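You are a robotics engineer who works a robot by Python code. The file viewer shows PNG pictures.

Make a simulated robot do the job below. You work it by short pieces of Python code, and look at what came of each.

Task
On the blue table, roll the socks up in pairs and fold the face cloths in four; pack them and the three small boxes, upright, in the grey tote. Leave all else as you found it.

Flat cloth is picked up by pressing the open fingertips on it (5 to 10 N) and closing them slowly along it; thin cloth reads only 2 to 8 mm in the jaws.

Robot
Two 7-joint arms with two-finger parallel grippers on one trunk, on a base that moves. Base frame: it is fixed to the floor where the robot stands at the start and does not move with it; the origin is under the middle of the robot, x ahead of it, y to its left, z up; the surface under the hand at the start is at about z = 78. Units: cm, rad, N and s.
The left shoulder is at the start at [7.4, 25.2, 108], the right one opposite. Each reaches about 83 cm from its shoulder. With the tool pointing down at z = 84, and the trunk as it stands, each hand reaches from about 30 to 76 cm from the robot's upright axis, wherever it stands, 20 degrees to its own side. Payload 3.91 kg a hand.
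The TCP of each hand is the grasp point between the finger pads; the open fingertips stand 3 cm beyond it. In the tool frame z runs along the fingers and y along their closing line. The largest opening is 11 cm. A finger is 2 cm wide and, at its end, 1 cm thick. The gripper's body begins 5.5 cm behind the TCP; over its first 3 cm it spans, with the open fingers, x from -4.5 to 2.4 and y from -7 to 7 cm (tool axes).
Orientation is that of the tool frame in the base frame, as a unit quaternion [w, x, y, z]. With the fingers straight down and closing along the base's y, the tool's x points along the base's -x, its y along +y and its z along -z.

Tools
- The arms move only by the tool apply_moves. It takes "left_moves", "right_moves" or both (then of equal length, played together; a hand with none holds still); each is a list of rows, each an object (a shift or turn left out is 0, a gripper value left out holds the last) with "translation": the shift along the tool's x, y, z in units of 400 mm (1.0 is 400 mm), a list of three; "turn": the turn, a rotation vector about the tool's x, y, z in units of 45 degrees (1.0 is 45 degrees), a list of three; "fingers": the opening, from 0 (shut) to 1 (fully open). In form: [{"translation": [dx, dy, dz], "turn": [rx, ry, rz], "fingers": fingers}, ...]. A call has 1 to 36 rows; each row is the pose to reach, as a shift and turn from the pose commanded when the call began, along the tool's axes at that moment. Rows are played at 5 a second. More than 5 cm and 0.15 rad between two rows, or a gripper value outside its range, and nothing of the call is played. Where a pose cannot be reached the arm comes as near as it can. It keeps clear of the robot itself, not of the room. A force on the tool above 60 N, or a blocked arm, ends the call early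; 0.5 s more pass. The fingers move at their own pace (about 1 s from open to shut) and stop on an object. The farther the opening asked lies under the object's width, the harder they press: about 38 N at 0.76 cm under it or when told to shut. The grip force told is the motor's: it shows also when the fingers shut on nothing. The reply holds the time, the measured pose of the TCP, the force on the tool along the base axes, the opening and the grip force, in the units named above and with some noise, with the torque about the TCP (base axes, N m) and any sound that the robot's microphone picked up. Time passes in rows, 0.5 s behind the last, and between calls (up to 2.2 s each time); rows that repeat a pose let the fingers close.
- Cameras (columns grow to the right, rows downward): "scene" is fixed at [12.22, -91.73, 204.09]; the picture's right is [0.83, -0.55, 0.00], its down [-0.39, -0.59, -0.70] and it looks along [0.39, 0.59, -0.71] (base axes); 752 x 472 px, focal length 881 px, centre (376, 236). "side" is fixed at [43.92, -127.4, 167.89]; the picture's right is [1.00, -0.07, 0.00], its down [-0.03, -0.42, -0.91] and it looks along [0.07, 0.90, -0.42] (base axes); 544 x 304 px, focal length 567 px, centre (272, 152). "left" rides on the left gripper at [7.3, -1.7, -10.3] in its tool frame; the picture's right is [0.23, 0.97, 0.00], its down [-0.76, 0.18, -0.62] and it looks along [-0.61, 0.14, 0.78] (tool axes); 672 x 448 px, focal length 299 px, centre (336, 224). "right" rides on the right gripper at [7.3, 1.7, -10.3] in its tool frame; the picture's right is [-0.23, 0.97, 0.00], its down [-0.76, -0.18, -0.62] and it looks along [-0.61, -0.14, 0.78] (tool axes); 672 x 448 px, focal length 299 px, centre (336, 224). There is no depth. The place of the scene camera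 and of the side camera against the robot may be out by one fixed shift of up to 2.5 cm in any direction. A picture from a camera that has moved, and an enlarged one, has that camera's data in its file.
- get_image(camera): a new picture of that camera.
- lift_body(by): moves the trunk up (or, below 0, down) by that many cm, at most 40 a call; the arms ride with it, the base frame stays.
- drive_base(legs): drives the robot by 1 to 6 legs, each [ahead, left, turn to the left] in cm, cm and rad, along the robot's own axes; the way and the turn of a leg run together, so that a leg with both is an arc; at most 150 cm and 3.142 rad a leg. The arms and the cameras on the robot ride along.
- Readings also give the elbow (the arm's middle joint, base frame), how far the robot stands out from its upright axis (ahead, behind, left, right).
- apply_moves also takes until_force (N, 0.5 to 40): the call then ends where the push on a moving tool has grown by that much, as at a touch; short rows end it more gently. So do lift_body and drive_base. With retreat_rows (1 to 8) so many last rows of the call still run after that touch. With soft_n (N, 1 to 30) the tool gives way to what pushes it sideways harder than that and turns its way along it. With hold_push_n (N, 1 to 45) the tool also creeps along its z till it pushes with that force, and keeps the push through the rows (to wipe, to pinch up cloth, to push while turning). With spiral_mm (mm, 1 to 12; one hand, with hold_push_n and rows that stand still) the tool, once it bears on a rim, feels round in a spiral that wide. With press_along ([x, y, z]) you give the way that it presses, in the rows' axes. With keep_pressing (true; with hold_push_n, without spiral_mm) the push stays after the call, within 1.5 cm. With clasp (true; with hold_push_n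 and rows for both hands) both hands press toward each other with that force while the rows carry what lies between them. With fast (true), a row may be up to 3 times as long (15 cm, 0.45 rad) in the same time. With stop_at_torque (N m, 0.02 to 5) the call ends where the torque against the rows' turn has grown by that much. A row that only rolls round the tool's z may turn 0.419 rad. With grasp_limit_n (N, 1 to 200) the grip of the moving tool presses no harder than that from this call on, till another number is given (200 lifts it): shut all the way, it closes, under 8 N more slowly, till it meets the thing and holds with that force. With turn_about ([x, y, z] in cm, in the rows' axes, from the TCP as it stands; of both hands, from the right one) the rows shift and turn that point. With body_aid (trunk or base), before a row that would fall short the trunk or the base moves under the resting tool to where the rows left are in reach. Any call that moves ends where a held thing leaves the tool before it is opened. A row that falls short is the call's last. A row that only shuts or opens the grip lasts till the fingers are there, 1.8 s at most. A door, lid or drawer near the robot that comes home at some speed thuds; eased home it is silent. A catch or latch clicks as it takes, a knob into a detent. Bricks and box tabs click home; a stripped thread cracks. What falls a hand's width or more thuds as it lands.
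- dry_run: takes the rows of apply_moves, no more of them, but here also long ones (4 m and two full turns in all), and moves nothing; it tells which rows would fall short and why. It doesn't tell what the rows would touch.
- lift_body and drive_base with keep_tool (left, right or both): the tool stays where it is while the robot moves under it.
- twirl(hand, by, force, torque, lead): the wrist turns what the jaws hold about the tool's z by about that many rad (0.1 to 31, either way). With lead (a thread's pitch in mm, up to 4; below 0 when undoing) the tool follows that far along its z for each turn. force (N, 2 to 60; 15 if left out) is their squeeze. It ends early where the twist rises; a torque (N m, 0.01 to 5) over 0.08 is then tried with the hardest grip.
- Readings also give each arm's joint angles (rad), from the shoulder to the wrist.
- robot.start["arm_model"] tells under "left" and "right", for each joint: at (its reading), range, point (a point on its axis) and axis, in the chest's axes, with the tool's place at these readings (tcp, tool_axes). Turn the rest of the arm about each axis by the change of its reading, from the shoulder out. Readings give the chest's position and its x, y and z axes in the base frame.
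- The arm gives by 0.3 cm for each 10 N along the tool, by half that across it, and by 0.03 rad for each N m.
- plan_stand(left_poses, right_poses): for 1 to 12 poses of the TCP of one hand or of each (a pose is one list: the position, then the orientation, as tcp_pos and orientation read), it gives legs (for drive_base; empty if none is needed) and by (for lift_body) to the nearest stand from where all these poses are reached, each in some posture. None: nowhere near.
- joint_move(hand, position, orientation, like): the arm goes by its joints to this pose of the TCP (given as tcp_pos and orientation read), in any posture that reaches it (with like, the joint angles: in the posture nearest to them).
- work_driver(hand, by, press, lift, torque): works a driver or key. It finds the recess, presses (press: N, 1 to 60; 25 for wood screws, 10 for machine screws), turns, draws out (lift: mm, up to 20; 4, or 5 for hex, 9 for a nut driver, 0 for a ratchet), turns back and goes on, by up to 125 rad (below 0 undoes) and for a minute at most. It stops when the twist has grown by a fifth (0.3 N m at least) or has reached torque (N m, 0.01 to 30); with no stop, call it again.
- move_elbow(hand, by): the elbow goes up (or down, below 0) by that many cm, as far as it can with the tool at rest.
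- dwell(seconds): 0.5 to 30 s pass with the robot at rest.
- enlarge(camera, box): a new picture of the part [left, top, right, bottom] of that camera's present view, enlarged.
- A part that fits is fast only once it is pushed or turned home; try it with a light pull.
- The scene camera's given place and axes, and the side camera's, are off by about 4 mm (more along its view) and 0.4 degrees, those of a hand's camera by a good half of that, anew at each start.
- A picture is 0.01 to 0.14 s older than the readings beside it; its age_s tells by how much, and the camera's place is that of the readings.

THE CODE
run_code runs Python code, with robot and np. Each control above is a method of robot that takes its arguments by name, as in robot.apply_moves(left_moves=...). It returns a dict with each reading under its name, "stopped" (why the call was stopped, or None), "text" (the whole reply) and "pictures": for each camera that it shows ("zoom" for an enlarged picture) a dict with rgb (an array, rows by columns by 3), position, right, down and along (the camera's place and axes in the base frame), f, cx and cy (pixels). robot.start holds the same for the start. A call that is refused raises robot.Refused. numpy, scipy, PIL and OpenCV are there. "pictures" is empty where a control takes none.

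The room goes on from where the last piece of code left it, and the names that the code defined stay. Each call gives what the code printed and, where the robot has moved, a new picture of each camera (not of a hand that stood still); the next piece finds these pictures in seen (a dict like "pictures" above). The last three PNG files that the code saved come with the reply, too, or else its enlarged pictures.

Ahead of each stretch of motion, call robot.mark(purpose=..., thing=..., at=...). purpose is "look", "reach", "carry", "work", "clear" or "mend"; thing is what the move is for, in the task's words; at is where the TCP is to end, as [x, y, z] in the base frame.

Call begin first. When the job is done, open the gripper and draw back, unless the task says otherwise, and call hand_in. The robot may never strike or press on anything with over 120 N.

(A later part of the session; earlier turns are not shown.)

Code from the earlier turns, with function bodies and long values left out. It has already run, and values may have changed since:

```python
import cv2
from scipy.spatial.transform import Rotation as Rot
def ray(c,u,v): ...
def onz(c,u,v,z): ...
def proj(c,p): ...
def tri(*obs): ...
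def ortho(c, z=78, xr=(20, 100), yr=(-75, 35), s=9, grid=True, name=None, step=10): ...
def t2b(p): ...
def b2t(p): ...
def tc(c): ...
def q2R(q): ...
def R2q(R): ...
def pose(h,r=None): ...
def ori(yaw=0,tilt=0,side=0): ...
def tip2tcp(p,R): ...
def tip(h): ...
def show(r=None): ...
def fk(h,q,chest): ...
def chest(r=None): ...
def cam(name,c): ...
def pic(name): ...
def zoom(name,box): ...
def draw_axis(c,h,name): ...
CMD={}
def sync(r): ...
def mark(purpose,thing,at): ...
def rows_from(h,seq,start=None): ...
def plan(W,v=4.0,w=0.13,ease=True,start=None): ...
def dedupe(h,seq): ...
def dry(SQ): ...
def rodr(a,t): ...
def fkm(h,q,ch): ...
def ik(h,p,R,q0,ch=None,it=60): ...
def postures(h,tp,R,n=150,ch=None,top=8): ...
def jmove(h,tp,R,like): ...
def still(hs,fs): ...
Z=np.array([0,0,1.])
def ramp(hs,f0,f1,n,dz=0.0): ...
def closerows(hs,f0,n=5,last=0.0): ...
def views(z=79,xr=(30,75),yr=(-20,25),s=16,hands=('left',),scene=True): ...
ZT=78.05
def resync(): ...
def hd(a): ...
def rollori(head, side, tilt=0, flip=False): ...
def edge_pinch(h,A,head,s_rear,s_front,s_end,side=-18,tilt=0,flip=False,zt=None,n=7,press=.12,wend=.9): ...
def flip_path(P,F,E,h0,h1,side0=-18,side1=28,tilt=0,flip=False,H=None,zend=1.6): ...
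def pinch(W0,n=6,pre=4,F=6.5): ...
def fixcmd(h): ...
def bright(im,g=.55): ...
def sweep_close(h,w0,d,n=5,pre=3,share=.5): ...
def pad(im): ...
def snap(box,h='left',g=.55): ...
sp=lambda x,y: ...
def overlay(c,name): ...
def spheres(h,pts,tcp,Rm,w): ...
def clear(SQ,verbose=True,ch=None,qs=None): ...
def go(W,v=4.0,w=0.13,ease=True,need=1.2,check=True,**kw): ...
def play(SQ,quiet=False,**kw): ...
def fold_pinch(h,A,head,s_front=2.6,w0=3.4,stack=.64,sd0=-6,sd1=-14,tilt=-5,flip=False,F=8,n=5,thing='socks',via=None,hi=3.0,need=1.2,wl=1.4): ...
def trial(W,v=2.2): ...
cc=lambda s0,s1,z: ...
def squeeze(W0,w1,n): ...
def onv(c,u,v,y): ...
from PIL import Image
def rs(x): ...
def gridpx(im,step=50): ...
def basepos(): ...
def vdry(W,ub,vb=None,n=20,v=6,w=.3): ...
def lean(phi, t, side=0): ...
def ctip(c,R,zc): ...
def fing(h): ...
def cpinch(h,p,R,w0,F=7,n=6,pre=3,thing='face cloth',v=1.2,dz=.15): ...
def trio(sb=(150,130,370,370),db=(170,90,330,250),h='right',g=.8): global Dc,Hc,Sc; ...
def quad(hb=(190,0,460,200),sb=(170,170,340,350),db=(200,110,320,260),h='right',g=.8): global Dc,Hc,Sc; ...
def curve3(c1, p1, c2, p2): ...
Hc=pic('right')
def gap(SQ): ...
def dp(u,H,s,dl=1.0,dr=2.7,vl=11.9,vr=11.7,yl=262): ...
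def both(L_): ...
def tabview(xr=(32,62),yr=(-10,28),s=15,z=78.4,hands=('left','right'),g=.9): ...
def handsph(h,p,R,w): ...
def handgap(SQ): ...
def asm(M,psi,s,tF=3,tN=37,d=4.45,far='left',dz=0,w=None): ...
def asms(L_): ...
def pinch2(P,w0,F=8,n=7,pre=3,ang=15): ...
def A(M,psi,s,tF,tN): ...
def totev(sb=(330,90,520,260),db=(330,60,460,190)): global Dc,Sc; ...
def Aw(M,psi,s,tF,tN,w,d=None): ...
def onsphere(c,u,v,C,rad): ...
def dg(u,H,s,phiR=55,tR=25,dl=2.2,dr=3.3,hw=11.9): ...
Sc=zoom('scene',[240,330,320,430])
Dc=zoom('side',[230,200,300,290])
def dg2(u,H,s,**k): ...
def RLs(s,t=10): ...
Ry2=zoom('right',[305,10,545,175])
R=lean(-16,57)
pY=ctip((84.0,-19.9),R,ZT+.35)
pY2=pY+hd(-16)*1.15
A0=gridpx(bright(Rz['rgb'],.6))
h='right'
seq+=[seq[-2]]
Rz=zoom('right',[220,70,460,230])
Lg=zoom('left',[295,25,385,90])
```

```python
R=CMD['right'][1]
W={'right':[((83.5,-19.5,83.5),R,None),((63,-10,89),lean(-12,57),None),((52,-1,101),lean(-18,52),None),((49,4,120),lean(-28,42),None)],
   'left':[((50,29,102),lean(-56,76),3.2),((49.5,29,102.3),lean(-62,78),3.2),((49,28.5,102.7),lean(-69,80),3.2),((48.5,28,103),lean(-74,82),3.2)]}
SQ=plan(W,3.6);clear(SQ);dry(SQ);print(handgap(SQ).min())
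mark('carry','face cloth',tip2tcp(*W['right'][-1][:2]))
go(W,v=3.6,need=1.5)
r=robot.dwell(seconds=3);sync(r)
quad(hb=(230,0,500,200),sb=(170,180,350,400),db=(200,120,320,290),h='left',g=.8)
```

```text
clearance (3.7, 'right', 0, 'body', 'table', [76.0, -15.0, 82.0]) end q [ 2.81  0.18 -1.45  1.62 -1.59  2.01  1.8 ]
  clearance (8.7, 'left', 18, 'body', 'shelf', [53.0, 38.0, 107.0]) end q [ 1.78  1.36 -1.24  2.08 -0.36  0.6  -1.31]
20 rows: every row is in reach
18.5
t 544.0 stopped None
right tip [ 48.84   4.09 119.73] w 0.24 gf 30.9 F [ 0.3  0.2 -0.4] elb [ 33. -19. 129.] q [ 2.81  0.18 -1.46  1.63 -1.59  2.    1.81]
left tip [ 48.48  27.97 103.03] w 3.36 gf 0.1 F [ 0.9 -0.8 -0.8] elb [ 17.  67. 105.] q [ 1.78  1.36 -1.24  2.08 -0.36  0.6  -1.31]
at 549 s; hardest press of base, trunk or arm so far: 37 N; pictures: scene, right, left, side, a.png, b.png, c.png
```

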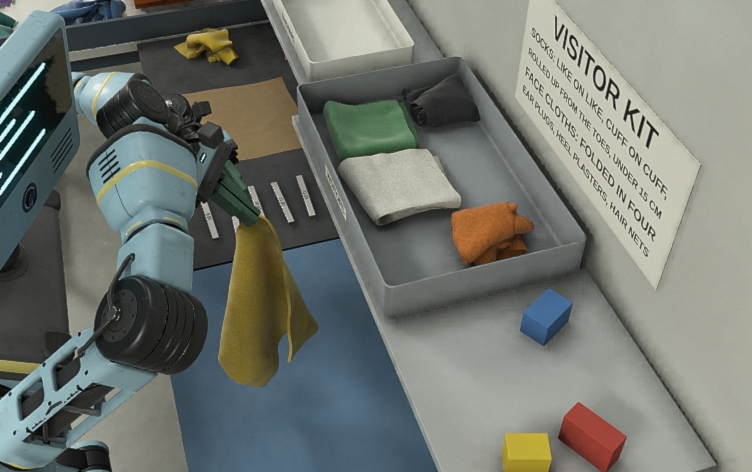

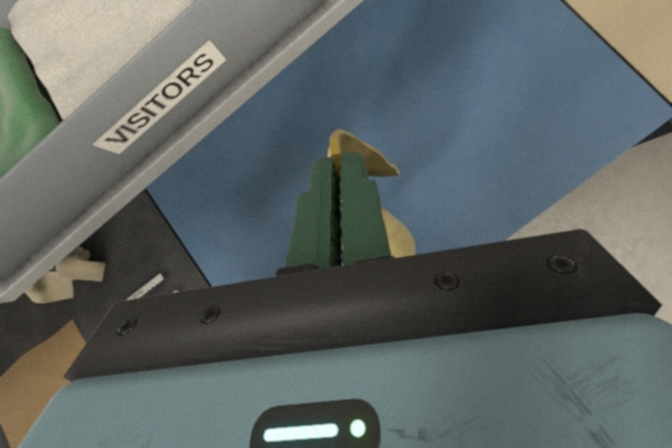

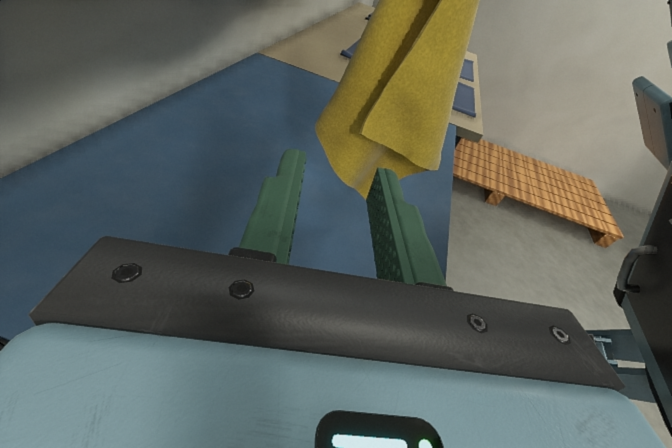

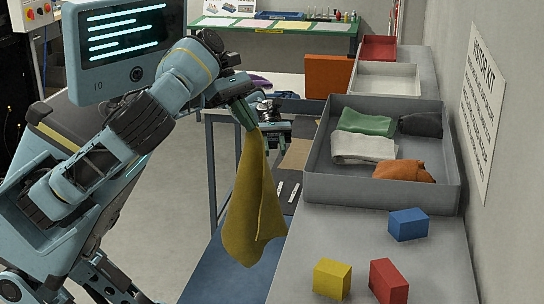

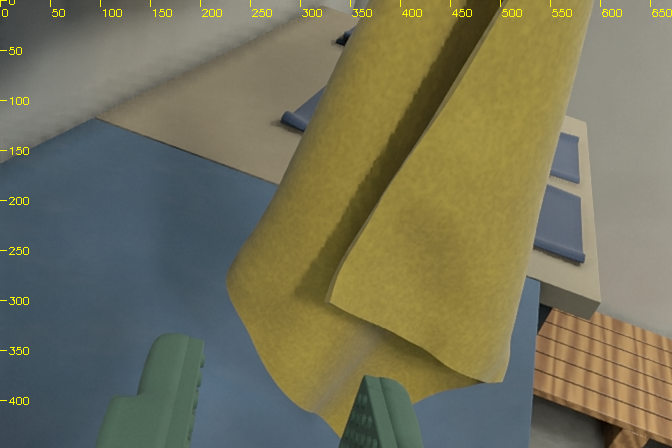

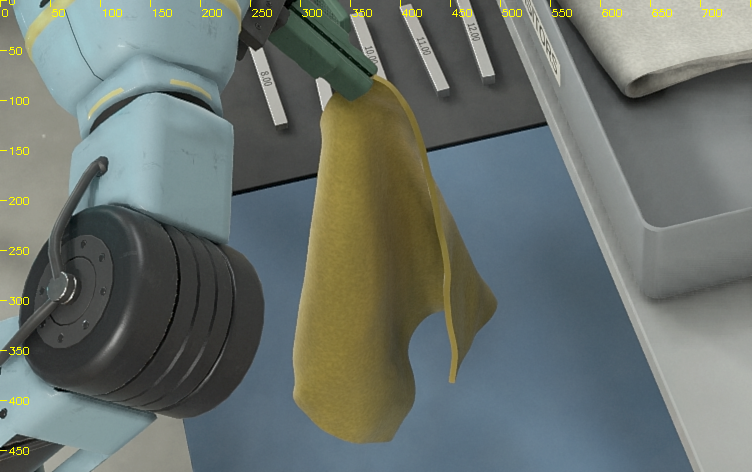

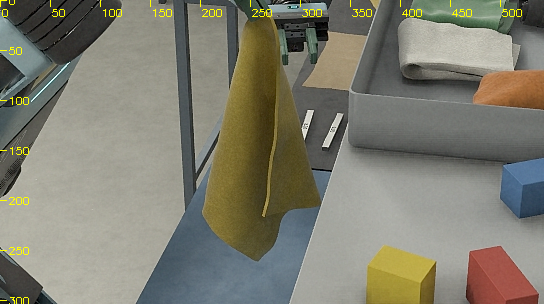

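```python
T=tip('right')
Dp=tri((Sc,452,382),(Dc,264,216));print('other corner',Dp,np.linalg.norm(Dp[0]-T))
print('fold',tri((Hc,500,382),(Sc,294,398),(Dc,203,213)))
print('fold2',tri((Hc,227,285),(Sc,496,303),(Dc,319,206)))
for rad in (25.5,26,26.5,27): print(rad,onsphere(Hc,328,302,T,rad))
H1=zoom('left',[335,95,455,175]);Image.fromarray(gridpx(bright(H1['rgb'],.8))).save('b.png')
```

```text
other corner (array([50.72, -3.36, 95.99]), array([0.68, 0.68])) 24.916953750766957
fold (array([39.86,  2.91, 90.92]), array([0.89, 0.58, 0.49]))
fold2 (array([56.13,  5.65, 92.33]), array([0.04, 0.64, 0.61]))
25.5 (array([ 48.3,  23.5, 103.1]), array([50. ,  7.2, 94.4]), 23.8)
26 (array([ 48.2,  24.6, 103.8]), array([50.1,  6.1, 93.8]), 23.8)
26.5 (array([ 48.1,  25.7, 104.3]), array([50.2,  5.1, 93.2]), 23.8)
27 (array([ 48. ,  26.6, 104.8]), array([50.3,  4.1, 92.7]), 23.8)
at 552 s; hardest press of base, trunk or arm so far: 37 N; pictures: b.png
```

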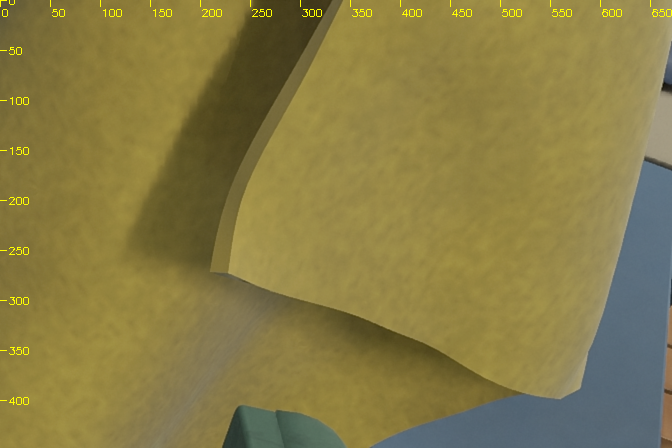

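```python
R1=lean(-112,82);P1=np.array((51.8,16.0,97.6))
W={'left':[(P1,R1,3.2)]}
SQ=plan({'left':W['left']+[((48.6,8,97),R1,3.2)]},3);clear(SQ);dry(SQ)
```

```text
clearance (2.0, 'left', 5, 'cam', 'shelf', [58.0, 27.0, 107.0]) end q [ 1.81  0.59 -1.34  1.54 -0.44  1.05 -1.44]
10 rows: every row is in reach
at 555 s; hardest press of base, trunk or arm so far: 37 N; pictures: scene, side
```

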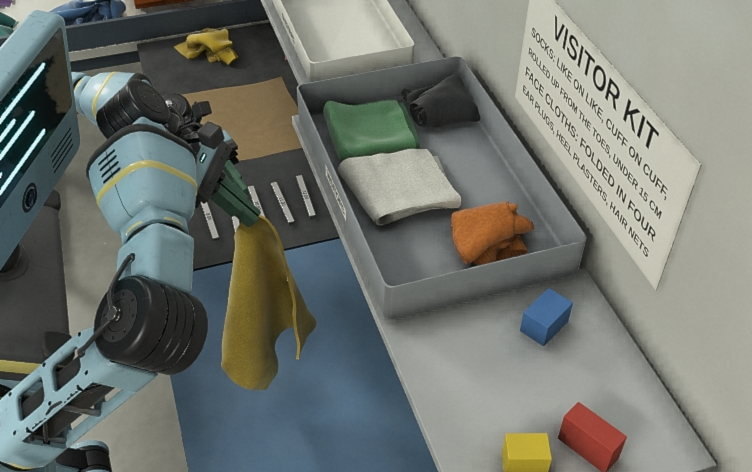

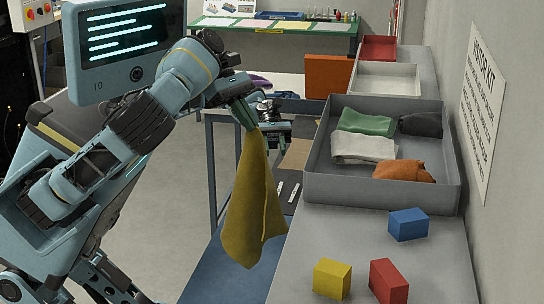

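```python
r=robot.dwell(seconds=3);sync(r)
ims=[]
for k in range(4):
    H1=zoom('left',[335,95,455,175]);ims.append(cv2.resize(gridpx(H1['rgb']),(420,280)))
Image.fromarray(np.hstack(ims)).save('a.png');Image.fromarray(gridpx(bright(H1['rgb'],.8))).save('b.png')
```

```text
at 560 s; hardest press of base, trunk or arm so far: 37 N; pictures: scene, side, a.png, b.png
```

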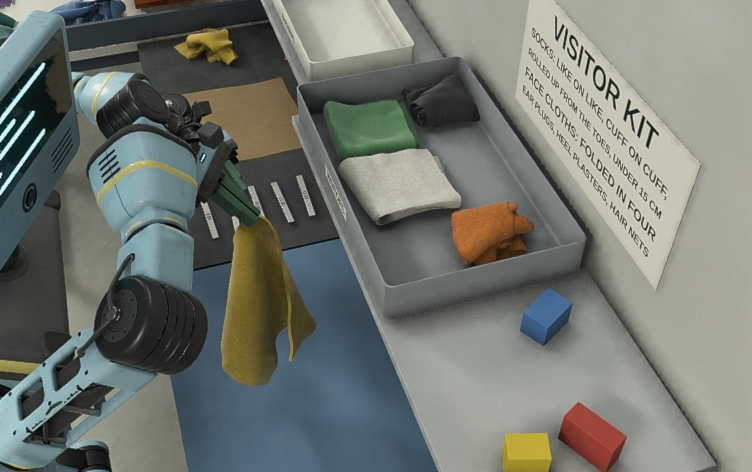

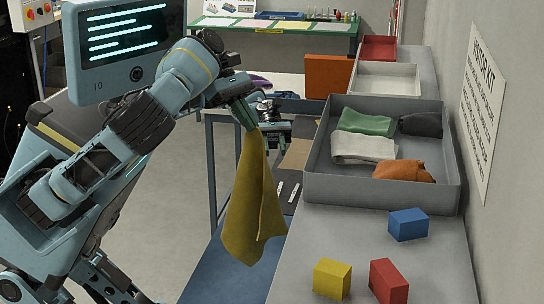

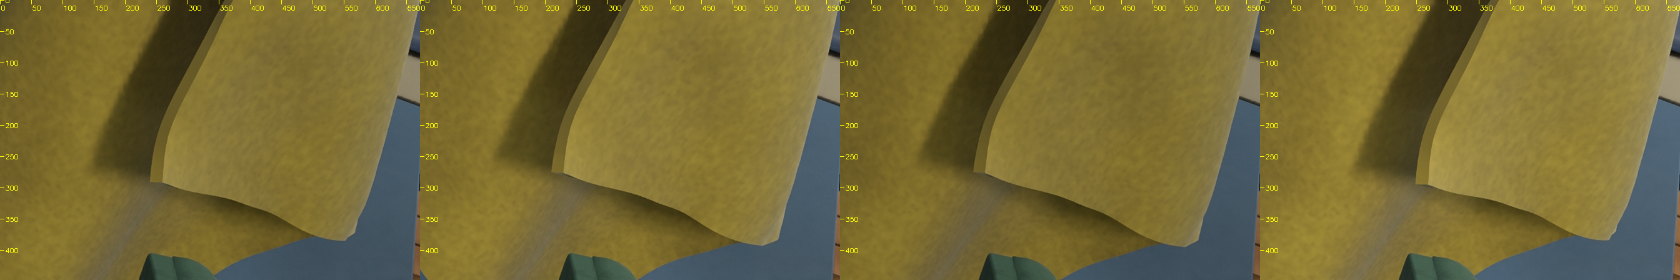

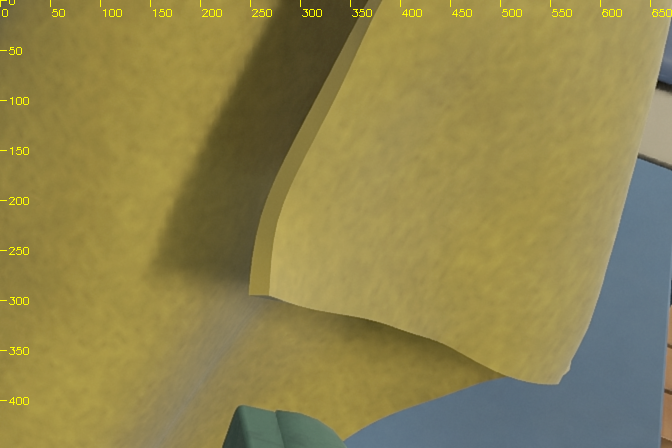

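```python
mark('reach','face cloth',tip2tcp(np.array((48.6,8,97)),R1))
go({'left':[((50,21,99),lean(-95,82),3.2),(P1,R1,3.2)]},v=3,need=1.5)
ims=[];HS=[]
for k in range(4):
    H2=zoom('left',[260,60,440,180]);HS.append(H2);ims.append(gridpx(H2['rgb']))
Image.fromarray(np.vstack([np.hstack(ims[:2]),np.hstack(ims[2:])])).save('a.png')
```

```text
t 561.5 stopped None
left tip [51.73 16.05 97.61] w 3.36 gf 0.1 F [ 1.9 -1.  -0.8] elb [ 34.  53. 100.] q [ 1.83  0.69 -1.31  1.4  -0.39  1.28 -1.5 ]
at 563 s; hardest press of base, trunk or arm so far: 37 N; pictures: scene, left, side, a.png
```

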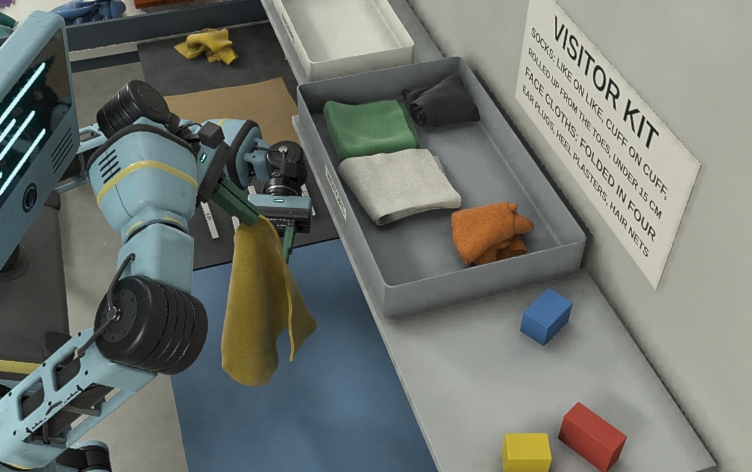

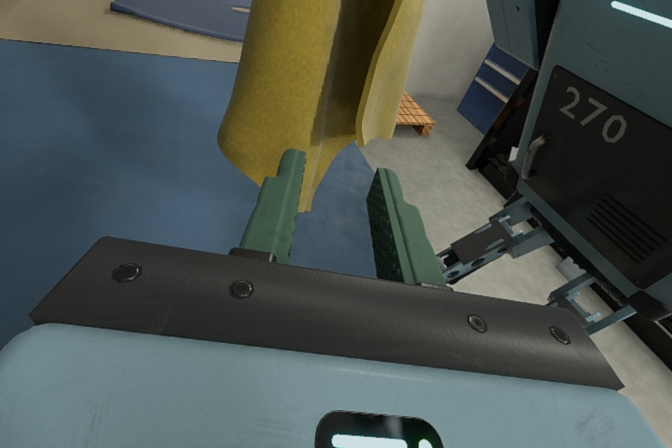

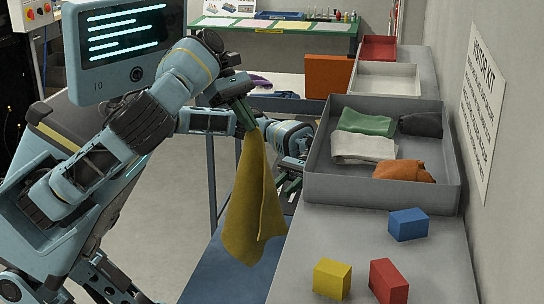

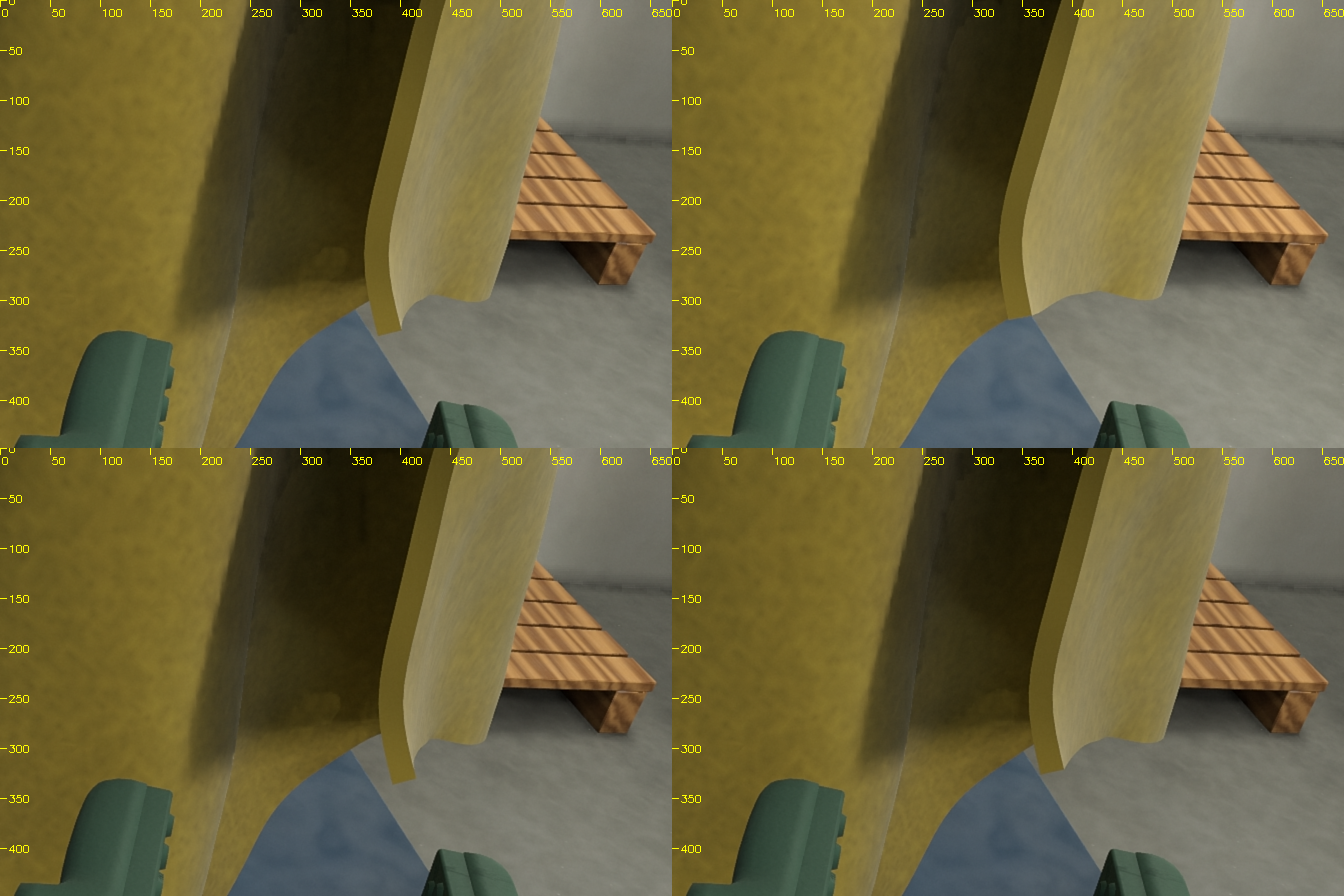

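```python
print('corner',tri((H1,240,285),(H2,377,325)),tri((H1,258,295),(H2,403,333)),tri((H1,222,276),(H2,348,318)))
E=curve3(HS[3],[(369,250),(382,150),(400,70)],H1,[(245,288),(250,230),(275,165),(315,85),(355,0)])
E=curve3(HS[3],[(410,298),(430,290),(470,295)],H1,[(255,290),(370,320),(440,343),(520,385),(555,388)])
```

```text
corner (array([47.58, 11.27, 96.  ]), array([0.04, 0.04])) (array([47.19, 11.59, 96.08]), array([0.07, 0.07])) (array([47.97, 10.86, 95.84]), array([0.02, 0.02]))
(369, 250) (array([47.78, 10.54, 97.05]), array([0., 0.])) 34
(382, 150) (array([47.71,  9.85, 98.59]), array([0.01, 0.01])) 80
(400, 70) (array([47.58,  9.45, 99.82]), array([0., 0.])) 117
(410, 298) (array([45.39,  8.83, 94.94]), array([0., 0.])) 45
(430, 290) (array([44.14,  7.68, 94.4 ]), array([0., 0.])) 72
(470, 295) (array([44.03,  8.98, 95.12]), array([0., 0.])) 77
at 563 s; hardest press of base, trunk or arm so far: 37 N; pictures: none, as the robot has not moved
```

```python
R2=lean(-122,79);zf=R2.apply([0,0,1]);G=np.array([46.55,8.6,96.95])
W={'left':[(G-zf*4,R2,3.0),(G,R2,3.0)]};clear(plan(W,2))
go(W,v=2,quiet=True,need=1.4)
mark('work','face cloth',tip2tcp(G,R2))
p,R_=CMD['left']
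r=play({'left':[(p+zf*.03,R_,1.8),(p+zf*.06,R_,.8),(p+zf*.09,R_,0),(p+zf*.12,R_,0),(p+zf*.15,R_,0)]})
H2=zoom('left',[270,110,420,240]);Lf=pic('left');Image.fromarray(np.hstack([gridpx(bright(H2['rgb'],.7)),bright(Lf['rgb'],.7)])).save('b.png')
```

```text
clearance (2.0, 'left', 0, 'cam', 'shelf', [58.0, 26.0, 107.0]) end q [ 1.86  0.54 -1.37  1.48 -0.45  1.24 -1.46]
t 567.0 stopped None
left tip [46.45  8.53 96.9 ] w 0.32 gf 32.8 F [ 2.2 -1.3 -0.7] elb [ 37.  49. 100.] q [ 1.86  0.55 -1.38  1.48 -0.44  1.23 -1.46]
at 567 s; hardest press of base, trunk or arm so far: 37 N; pictures: scene, left, side, b.png
```

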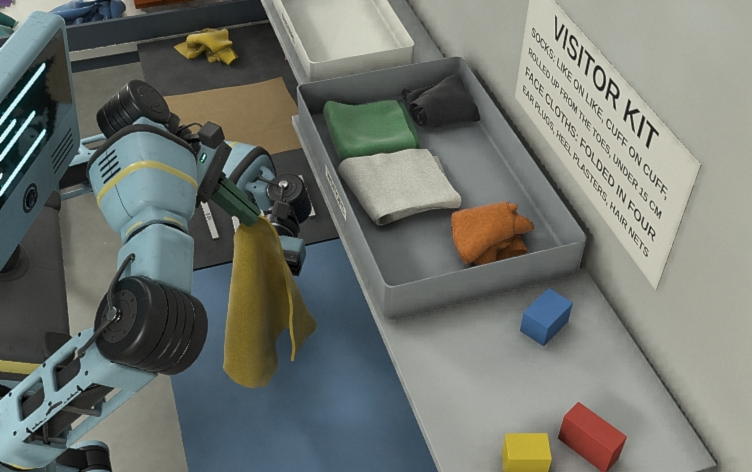

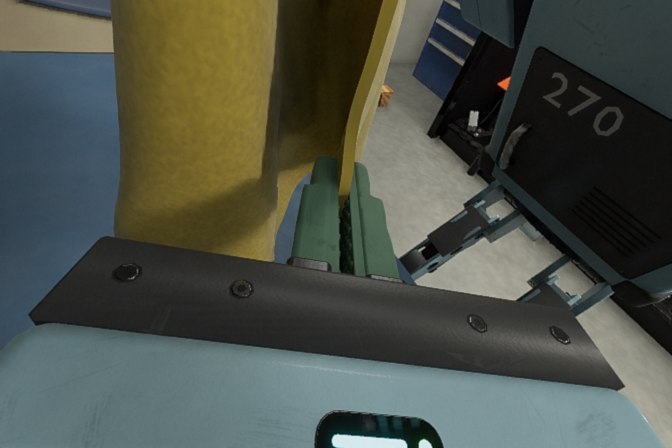

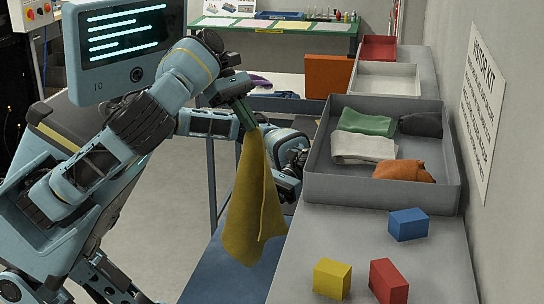

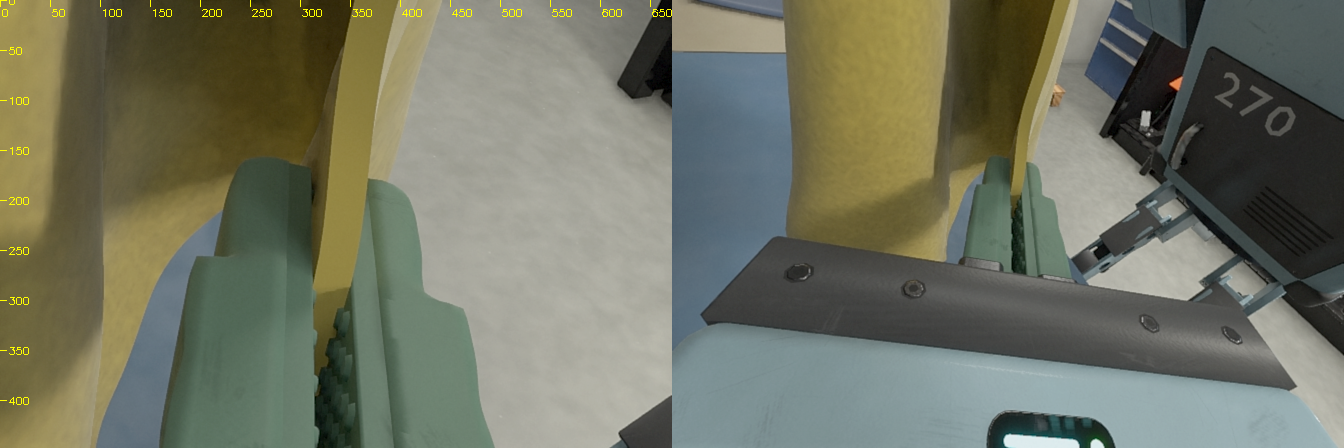

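```python
c=9.6
def RRs(s,t=-4,phi=-80): return Rot.from_euler('y',-s,degrees=True)*lean(phi,t)
def dy(u,H,s,hw=12.0,dl=2.2,dr=1.2): return ((u,c+hw,ZT+H-dl),RLs(s),None),((u,c-hw,ZT+H-dr),RRs(s),None)
a,b=dy(50,33,16)
W={'left':[((46.5,13.5,99.3),lean(-112,62),None),((47.5,19,104.5),lean(-100,38),None),a],
   'right':[((49,2.5,118.5),lean(-42,30),None),((49.3,0,115),lean(-60,14),None),b]}
SQ=plan(W,3.2,.12);clear(SQ);dry(SQ);print(gap(SQ),handgap(SQ).min())
```

```text
clearance (2.1, 'left', 1, 'wrist', 'shelf', [56.0, 30.0, 106.0]) end q [ 2.78  0.66 -1.71  1.84 -1.19  1.42 -0.41]
  clearance (7.4, 'right', 11, 'body', 'toteF', [55.0, -4.0, 120.0]) end q [ 2.65  0.57 -1.53  1.77 -1.29  1.64  2.61]
13 rows: every row is in reach
[23.1 22.7 22.4 22.  21.7 21.6 21.7 22.  22.4 22.9 23.5 23.9 24. ] 12.2
at 567 s; hardest press of base, trunk or arm so far: 37 N; pictures: scene, side
```

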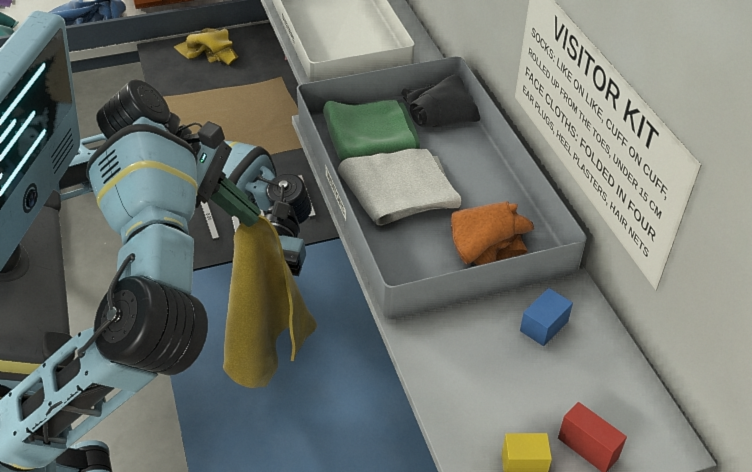

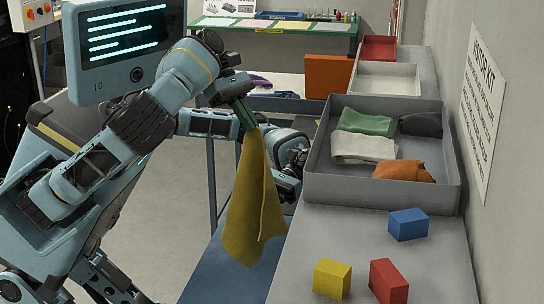

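```python
W['left'][0]=((45.5,13.5,99.3),lean(-105,64),None);W['left'][1]=((47,19,104.5),lean(-95,38),None)
clear(plan(W,3.2,.12))
mark('work','face cloth',tip2tcp(np.array(a[0]),a[1]))
go(W,v=3.2,w=.12,need=2)
Sc=zoom('scene',[170,170,350,430]);Dc=zoom('side',[200,110,320,290]);Rr=pic('right')
Image.fromarray(gridpx(bright(Sc['rgb'],.8))).save('b.png');Image.fromarray(gridpx(bright(Dc['rgb'],.8))).save('c.png')
```

```text
clearance (3.8, 'left', 1, 'wrist', 'shelf', [55.0, 30.0, 104.0]) end q [ 2.79  0.66 -1.72  1.84 -1.18  1.41 -0.41]
  clearance (7.4, 'right', 12, 'body', 'toteF', [55.0, -4.0, 120.0]) end q [ 2.66  0.57 -1.53  1.77 -1.29  1.64  2.61]
t 570.5 stopped None
left tip [ 50.01  21.68 108.8 ] w 0.32 gf 32.6 F [-0.5 -0.4  0.1] elb [ 32.  53. 122.] q [ 2.64  0.66 -1.55  1.84 -1.27  1.52 -0.38]
right tip [ 50.08  -2.38 109.83] w 0.24 gf 31.0 F [-0.1  0.7 -0.4] elb [ 33. -31. 123.] q [ 2.64  0.57 -1.52  1.77 -1.3   1.65  2.61]
at 572 s; hardest press of base, trunk or arm so far: 37 N; pictures: scene, right, left, side, b.png, c.png
```

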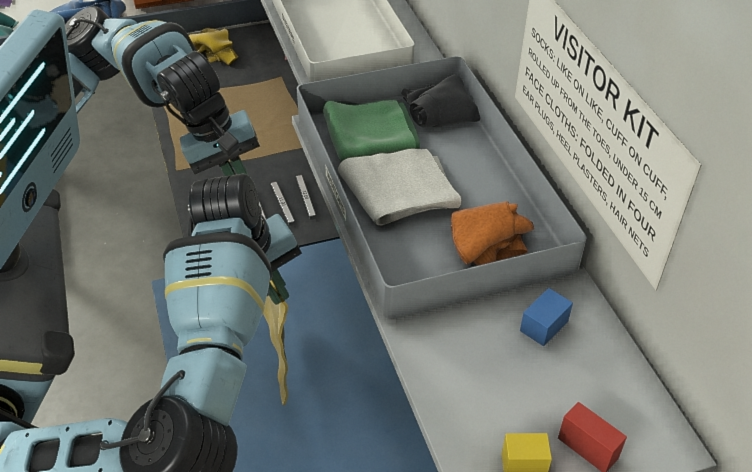

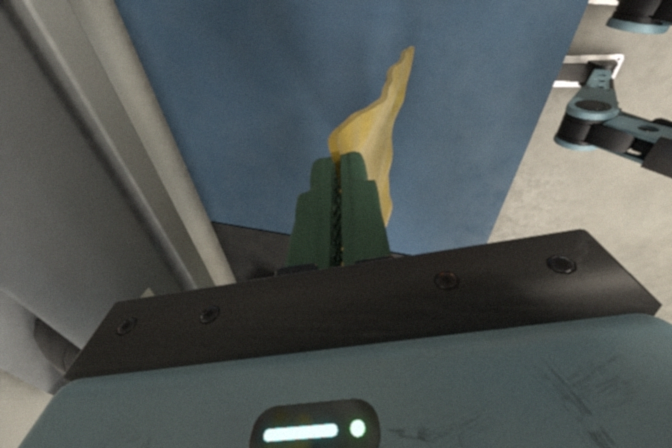

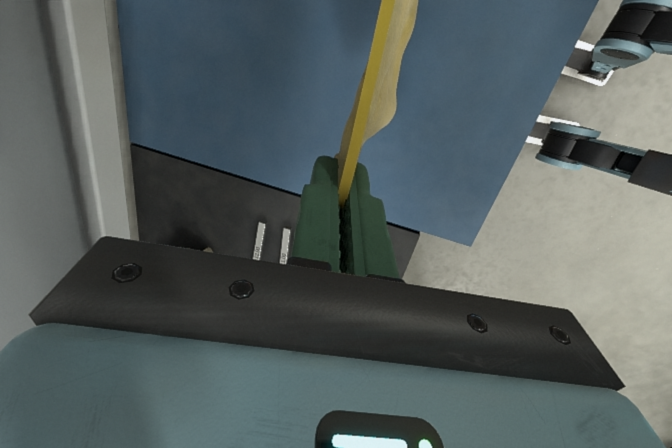

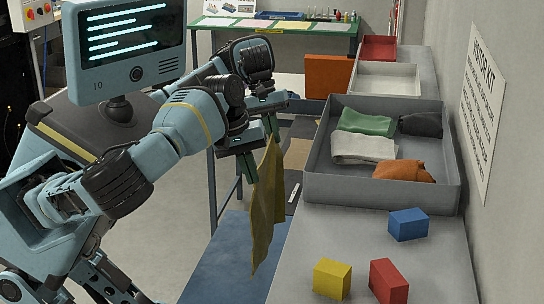

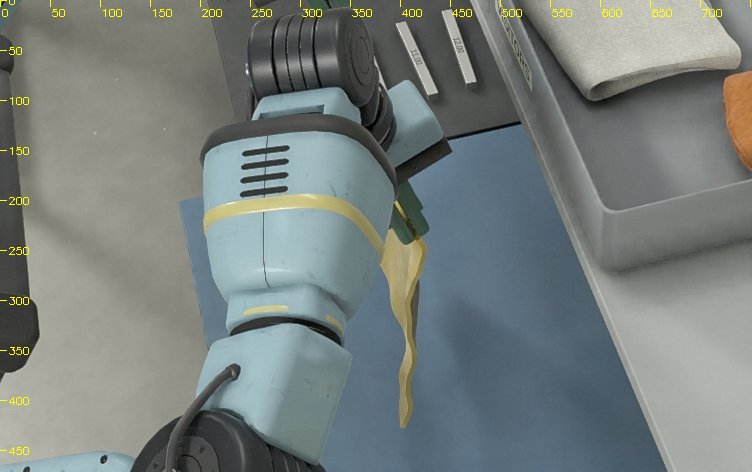

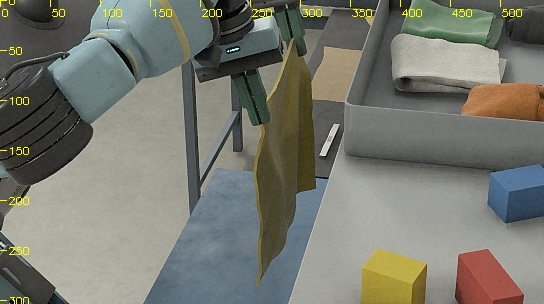

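```python
print(tri((Sc,403,428),(Dc,259,285),(Rr,411,47)))
o,d=ray(Dc,315,188);print([(o+d*(vv-o[1])/d[1]).round(1) for vv in (21,23)])
W=both([dy(54,29.3,21,dr=1.8),dy(52.5,26.5,18,dr=1.8),dy(47,22.7,12,dr=1.8),dy(41.8,18,5,dr=1.8),dy(39.5,15,0,dr=1.8)])
SQ=plan(W,1.7);clear(SQ);dry(SQ)
```

```text
(array([48.22, -1.98, 83.51]), array([0.97, 0.65, 0.48]))
[array([52.7, 21. , 86. ]), array([52.3, 23. , 84.8])]
  clearance (3.9, 'left', 4, 'body', 'shelf', [57.0, 25.0, 114.0]) end q [ 2.39  0.76 -1.71  2.23 -1.36  1.32 -0.12]
  clearance (4.1, 'right', 5, 'body', 'shelf', [57.0, -4.0, 113.0]) end q [ 2.37  0.68 -1.67  2.19 -1.35  1.44  2.88]
17 rows: every row is in reach
at 573 s; hardest press of base, trunk or arm so far: 37 N; pictures: scene, side
```

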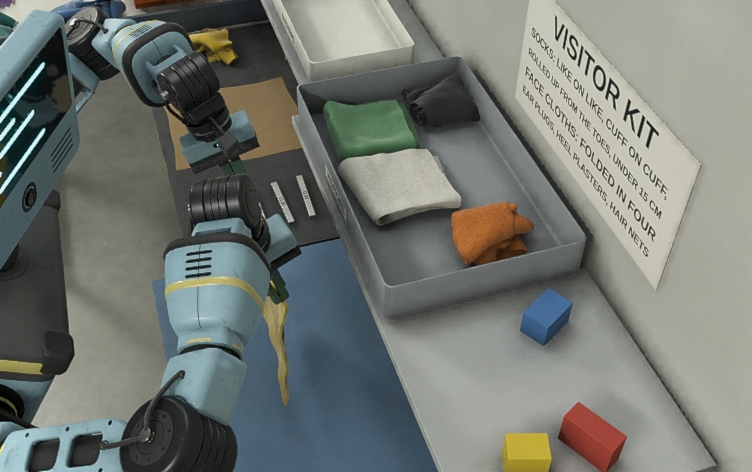

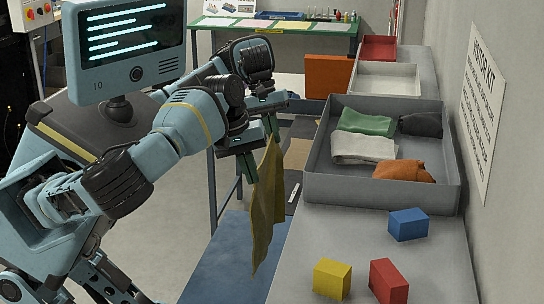

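```python
k=dict(dr=1.2,dl=2.7)
W=both([dy(54,29.3,21,**k),dy(52.5,26.5,18,**k),dy(47,22.7,12,**k),dy(41.8,18,5,**k),dy(39.7,14.8,0,**k)])
mark('work','face cloth',tip2tcp(np.array(W['left'][-1][0]),W['left'][-1][1]))
go(W,v=1.7)
tabview(g=.85)
```

```text
t 577.2 stopped None
left tip [39.58 21.62 90.11] w 0.32 gf 33.0 F [-0.2 -0.3  0.3] elb [ 33.  56. 114.] q [ 2.37  0.76 -1.71  2.23 -1.38  1.32 -0.12]
right tip [39.78 -2.4  91.59] w 0.24 gf 31.0 F [0.4 0.2 0. ] elb [ 34. -34. 115.] q [ 2.38  0.68 -1.66  2.18 -1.34  1.44  2.87]
at 578 s; hardest press of base, trunk or arm so far: 37 N; pictures: scene, right, left, side, v.png
```

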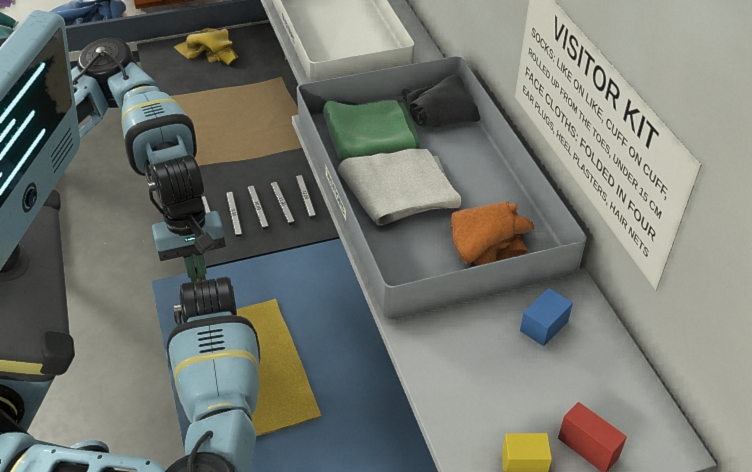

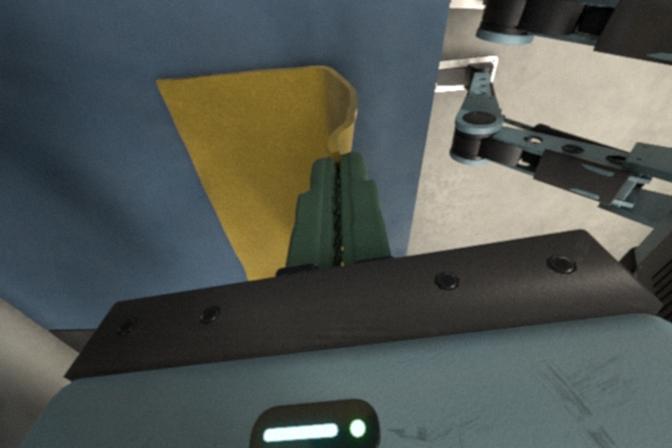

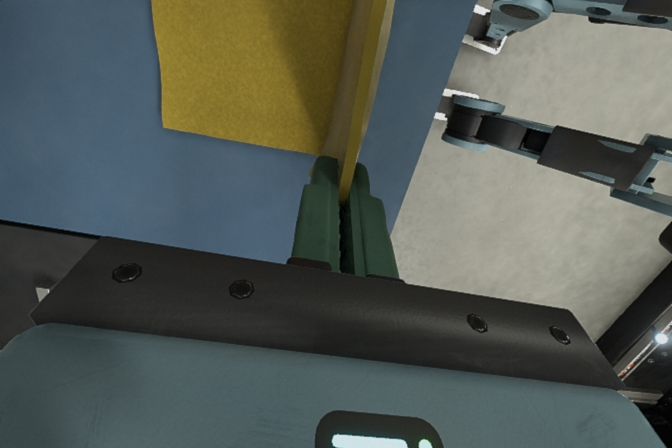

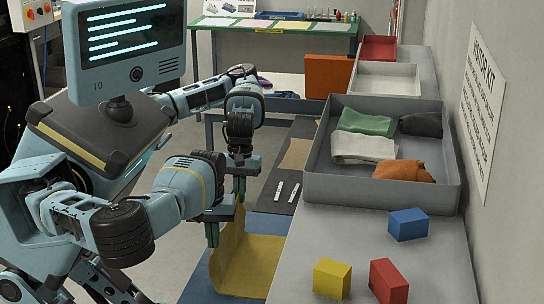

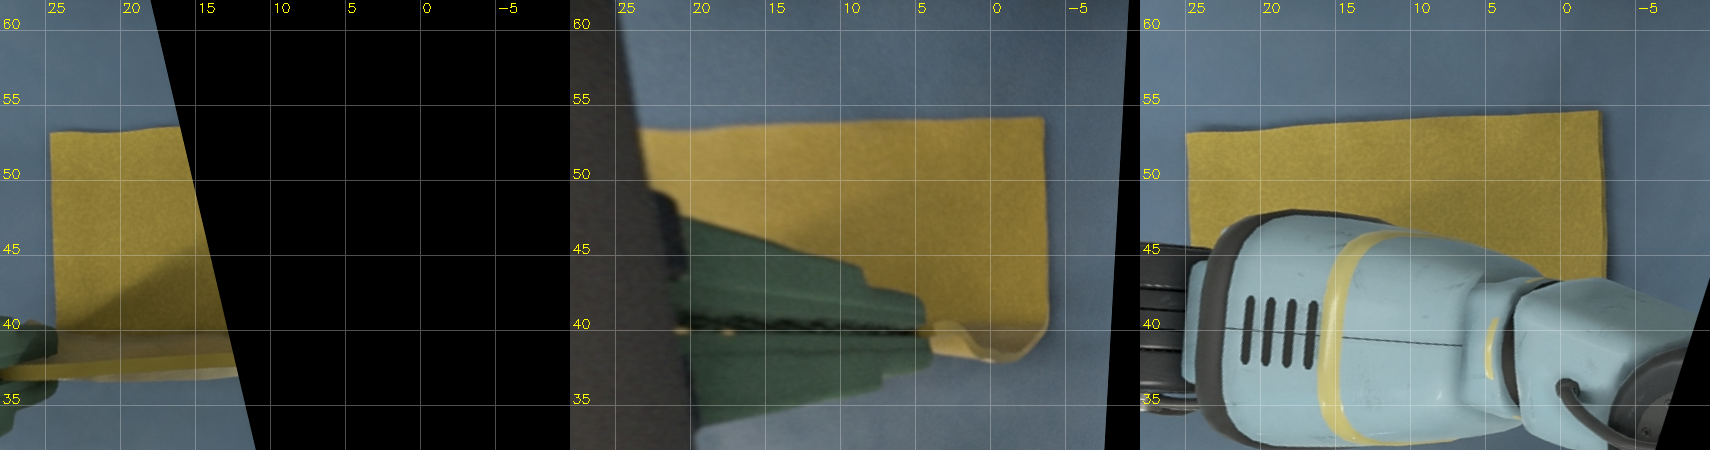

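```python
W={'left':[((40.0,21.65,ZT+10.3),RLs(-3),None),((43.6,21.75,ZT+8.7),RLs(-12),None),((47.7,21.9,ZT+5.4),RLs(-22),None),((50.2,22.0,ZT+2.1),RLs(-31,8),None)],
   'right':[((41.0,-2.35,ZT+11.6),RRs(-2),None),((45.3,-2.25,ZT+9.7),RRs(-8),None),((49.8,-2.1,ZT+6.0),RRs(-15),None),((52.7,-2.0,ZT+2.1),RRs(-22),None)]}
SQ=plan(W,1.6);clear(SQ);print(gap(SQ))
mark('work','face cloth',tip2tcp(np.array(W['left'][-1][0]),W['left'][-1][1]))
go(W,v=1.6)
tabview(g=.85)
```

```text
clearance (3.6, 'left', 8, 'wrist', 'shelf', [56.0, 26.0, 104.0]) end q [ 2.07  0.42 -1.77  1.25 -1.05  1.61 -0.74]
  clearance (2.4, 'right', 9, 'wrist', 'shelf', [57.0, -4.0, 104.0]) end q [ 2.08  0.36 -1.75  1.24 -1.19  1.59  2.26]
[24.  24.1 24.1 24.1 24.1 24.1 24.1 24.1 24.1 24.1 24.1 24.1 24.1]
t 580.9 stopped None
left tip [50.08 22.06 80.13] w 0.32 gf 32.9 F [ 0.8 -0.7  0.2] elb [ 39.  45. 106.] q [ 2.05  0.42 -1.76  1.25 -1.07  1.62 -0.74]
right tip [52.8  -1.96 80.12] w 0.24 gf 31.0 F [-0.   0.4  0.1] elb [ 39. -25. 106.] q [ 2.07  0.36 -1.73  1.23 -1.21  1.6   2.25]
at 581 s; hardest press of base, trunk or arm so far: 37 N; pictures: scene, right, left, side, v.png
```

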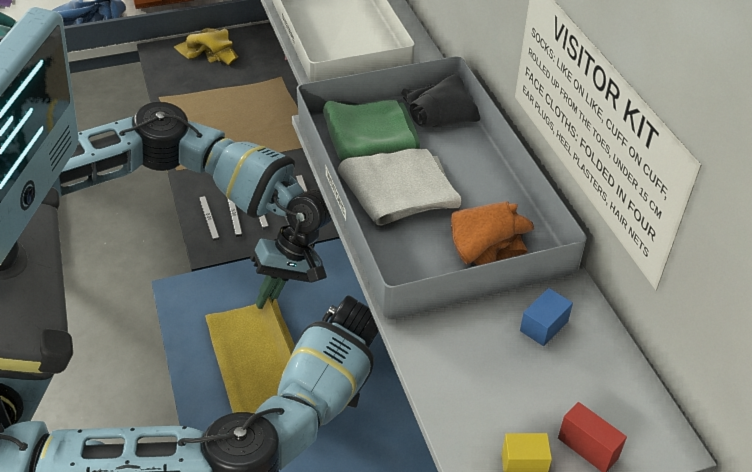

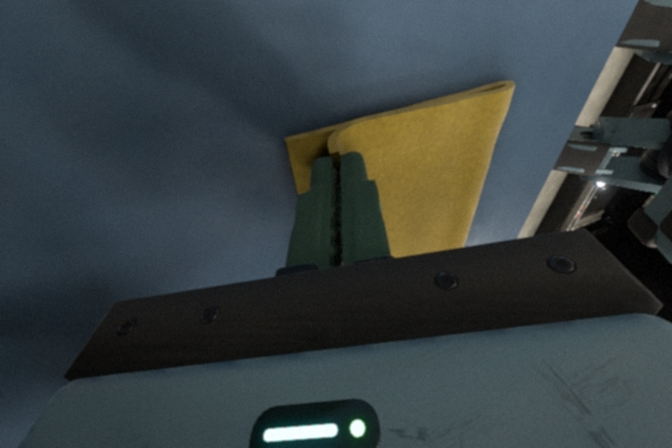

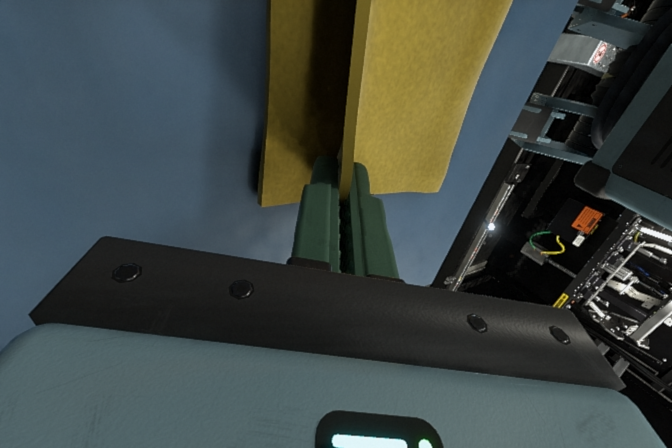

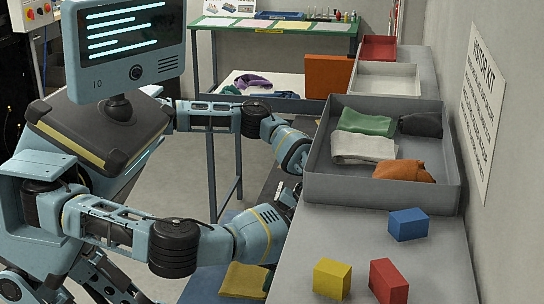

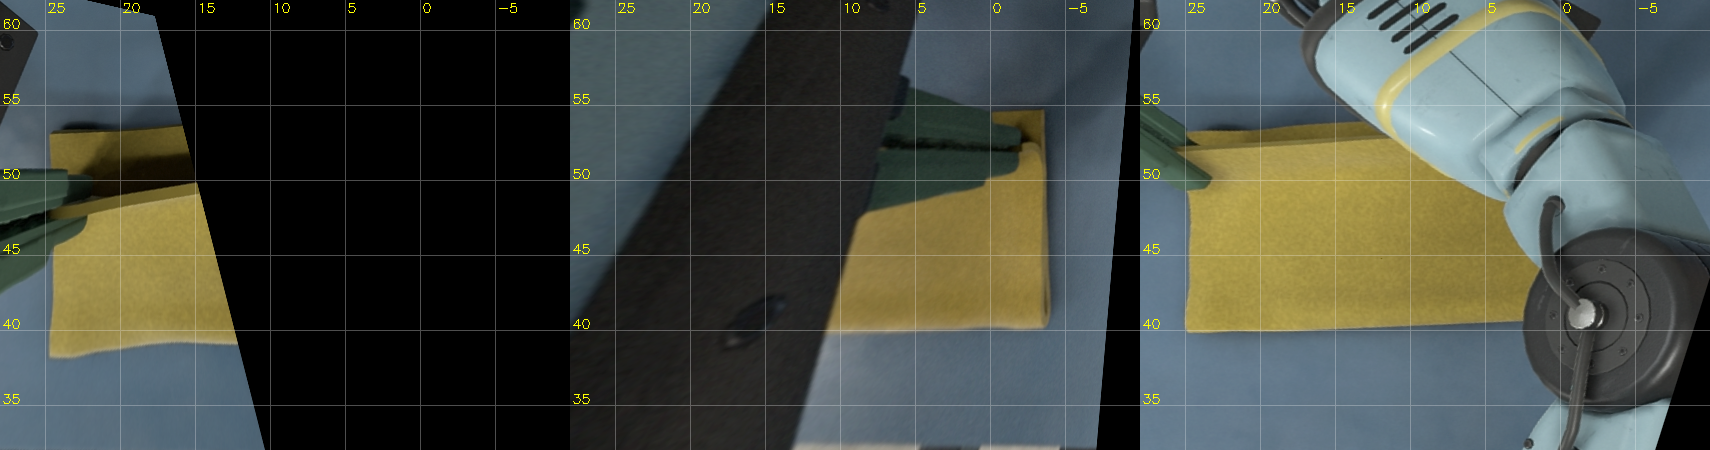

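```python
W={'left':[((50.5,22.0,ZT+1.4),RLs(-32,8),None)],'right':[((53.4,-2.0,ZT+1.4),RRs(-23),None)]}
go(W,v=1.0,quiet=True)
mark('clear','face cloth',tip2tcp(np.array((50,26,ZT+7)),RLs(0,12)))
W={'left':[((50.7,22.0,ZT+1.7),RLs(-32,8),1.3),((51.3,22.6,ZT+2.1),RLs(-32,8),2.2),((52.6,26.2,ZT+3.4),RLs(-26,10),2.8),((51,25.5,ZT+7),lean(-75,10),4.4)],
   'right':[((53.6,-2.0,ZT+1.7),RRs(-23),1.3),((54.1,-2.4,ZT+2.2),RRs(-22),2.2),((54.2,-4.6,ZT+3.6),RRs(-12),2.8),((50,-4.5,ZT+7),lean(-62,6),4.4)]}
SQ=plan(W,1.6);clear(SQ)
go(W,v=1.6)
tabview(g=.85,z=78.7)
```

```text
clearance (2.5, 'left', 4, 'fore', 'shelf', [55.0, 36.0, 103.0]) end q [ 2.26  0.75 -1.79  1.87 -1.47  1.25 -0.21]
  clearance (2.3, 'right', 2, 'fore', 'shelf', [56.0, -11.0, 103.0]) end q [ 2.27  0.54 -1.79  1.84 -1.56  1.47  2.36]
t 584.3 stopped None
left tip [50.94 25.48 85.05] w 4.3 gf 0.1 F [-0.1 -0.1  0.4] elb [ 34.  55. 111.] q [ 2.25  0.75 -1.79  1.87 -1.47  1.25 -0.21]
right tip [50.14 -4.46 85.08] w 4.3 gf 0.0 F [ 0.3  0.2 -0.2] elb [ 37. -31. 112.] q [ 2.26  0.55 -1.78  1.84 -1.56  1.48  2.36]
at 584 s; hardest press of base, trunk or arm so far: 37 N; pictures: scene, right, left, side, v.png
```

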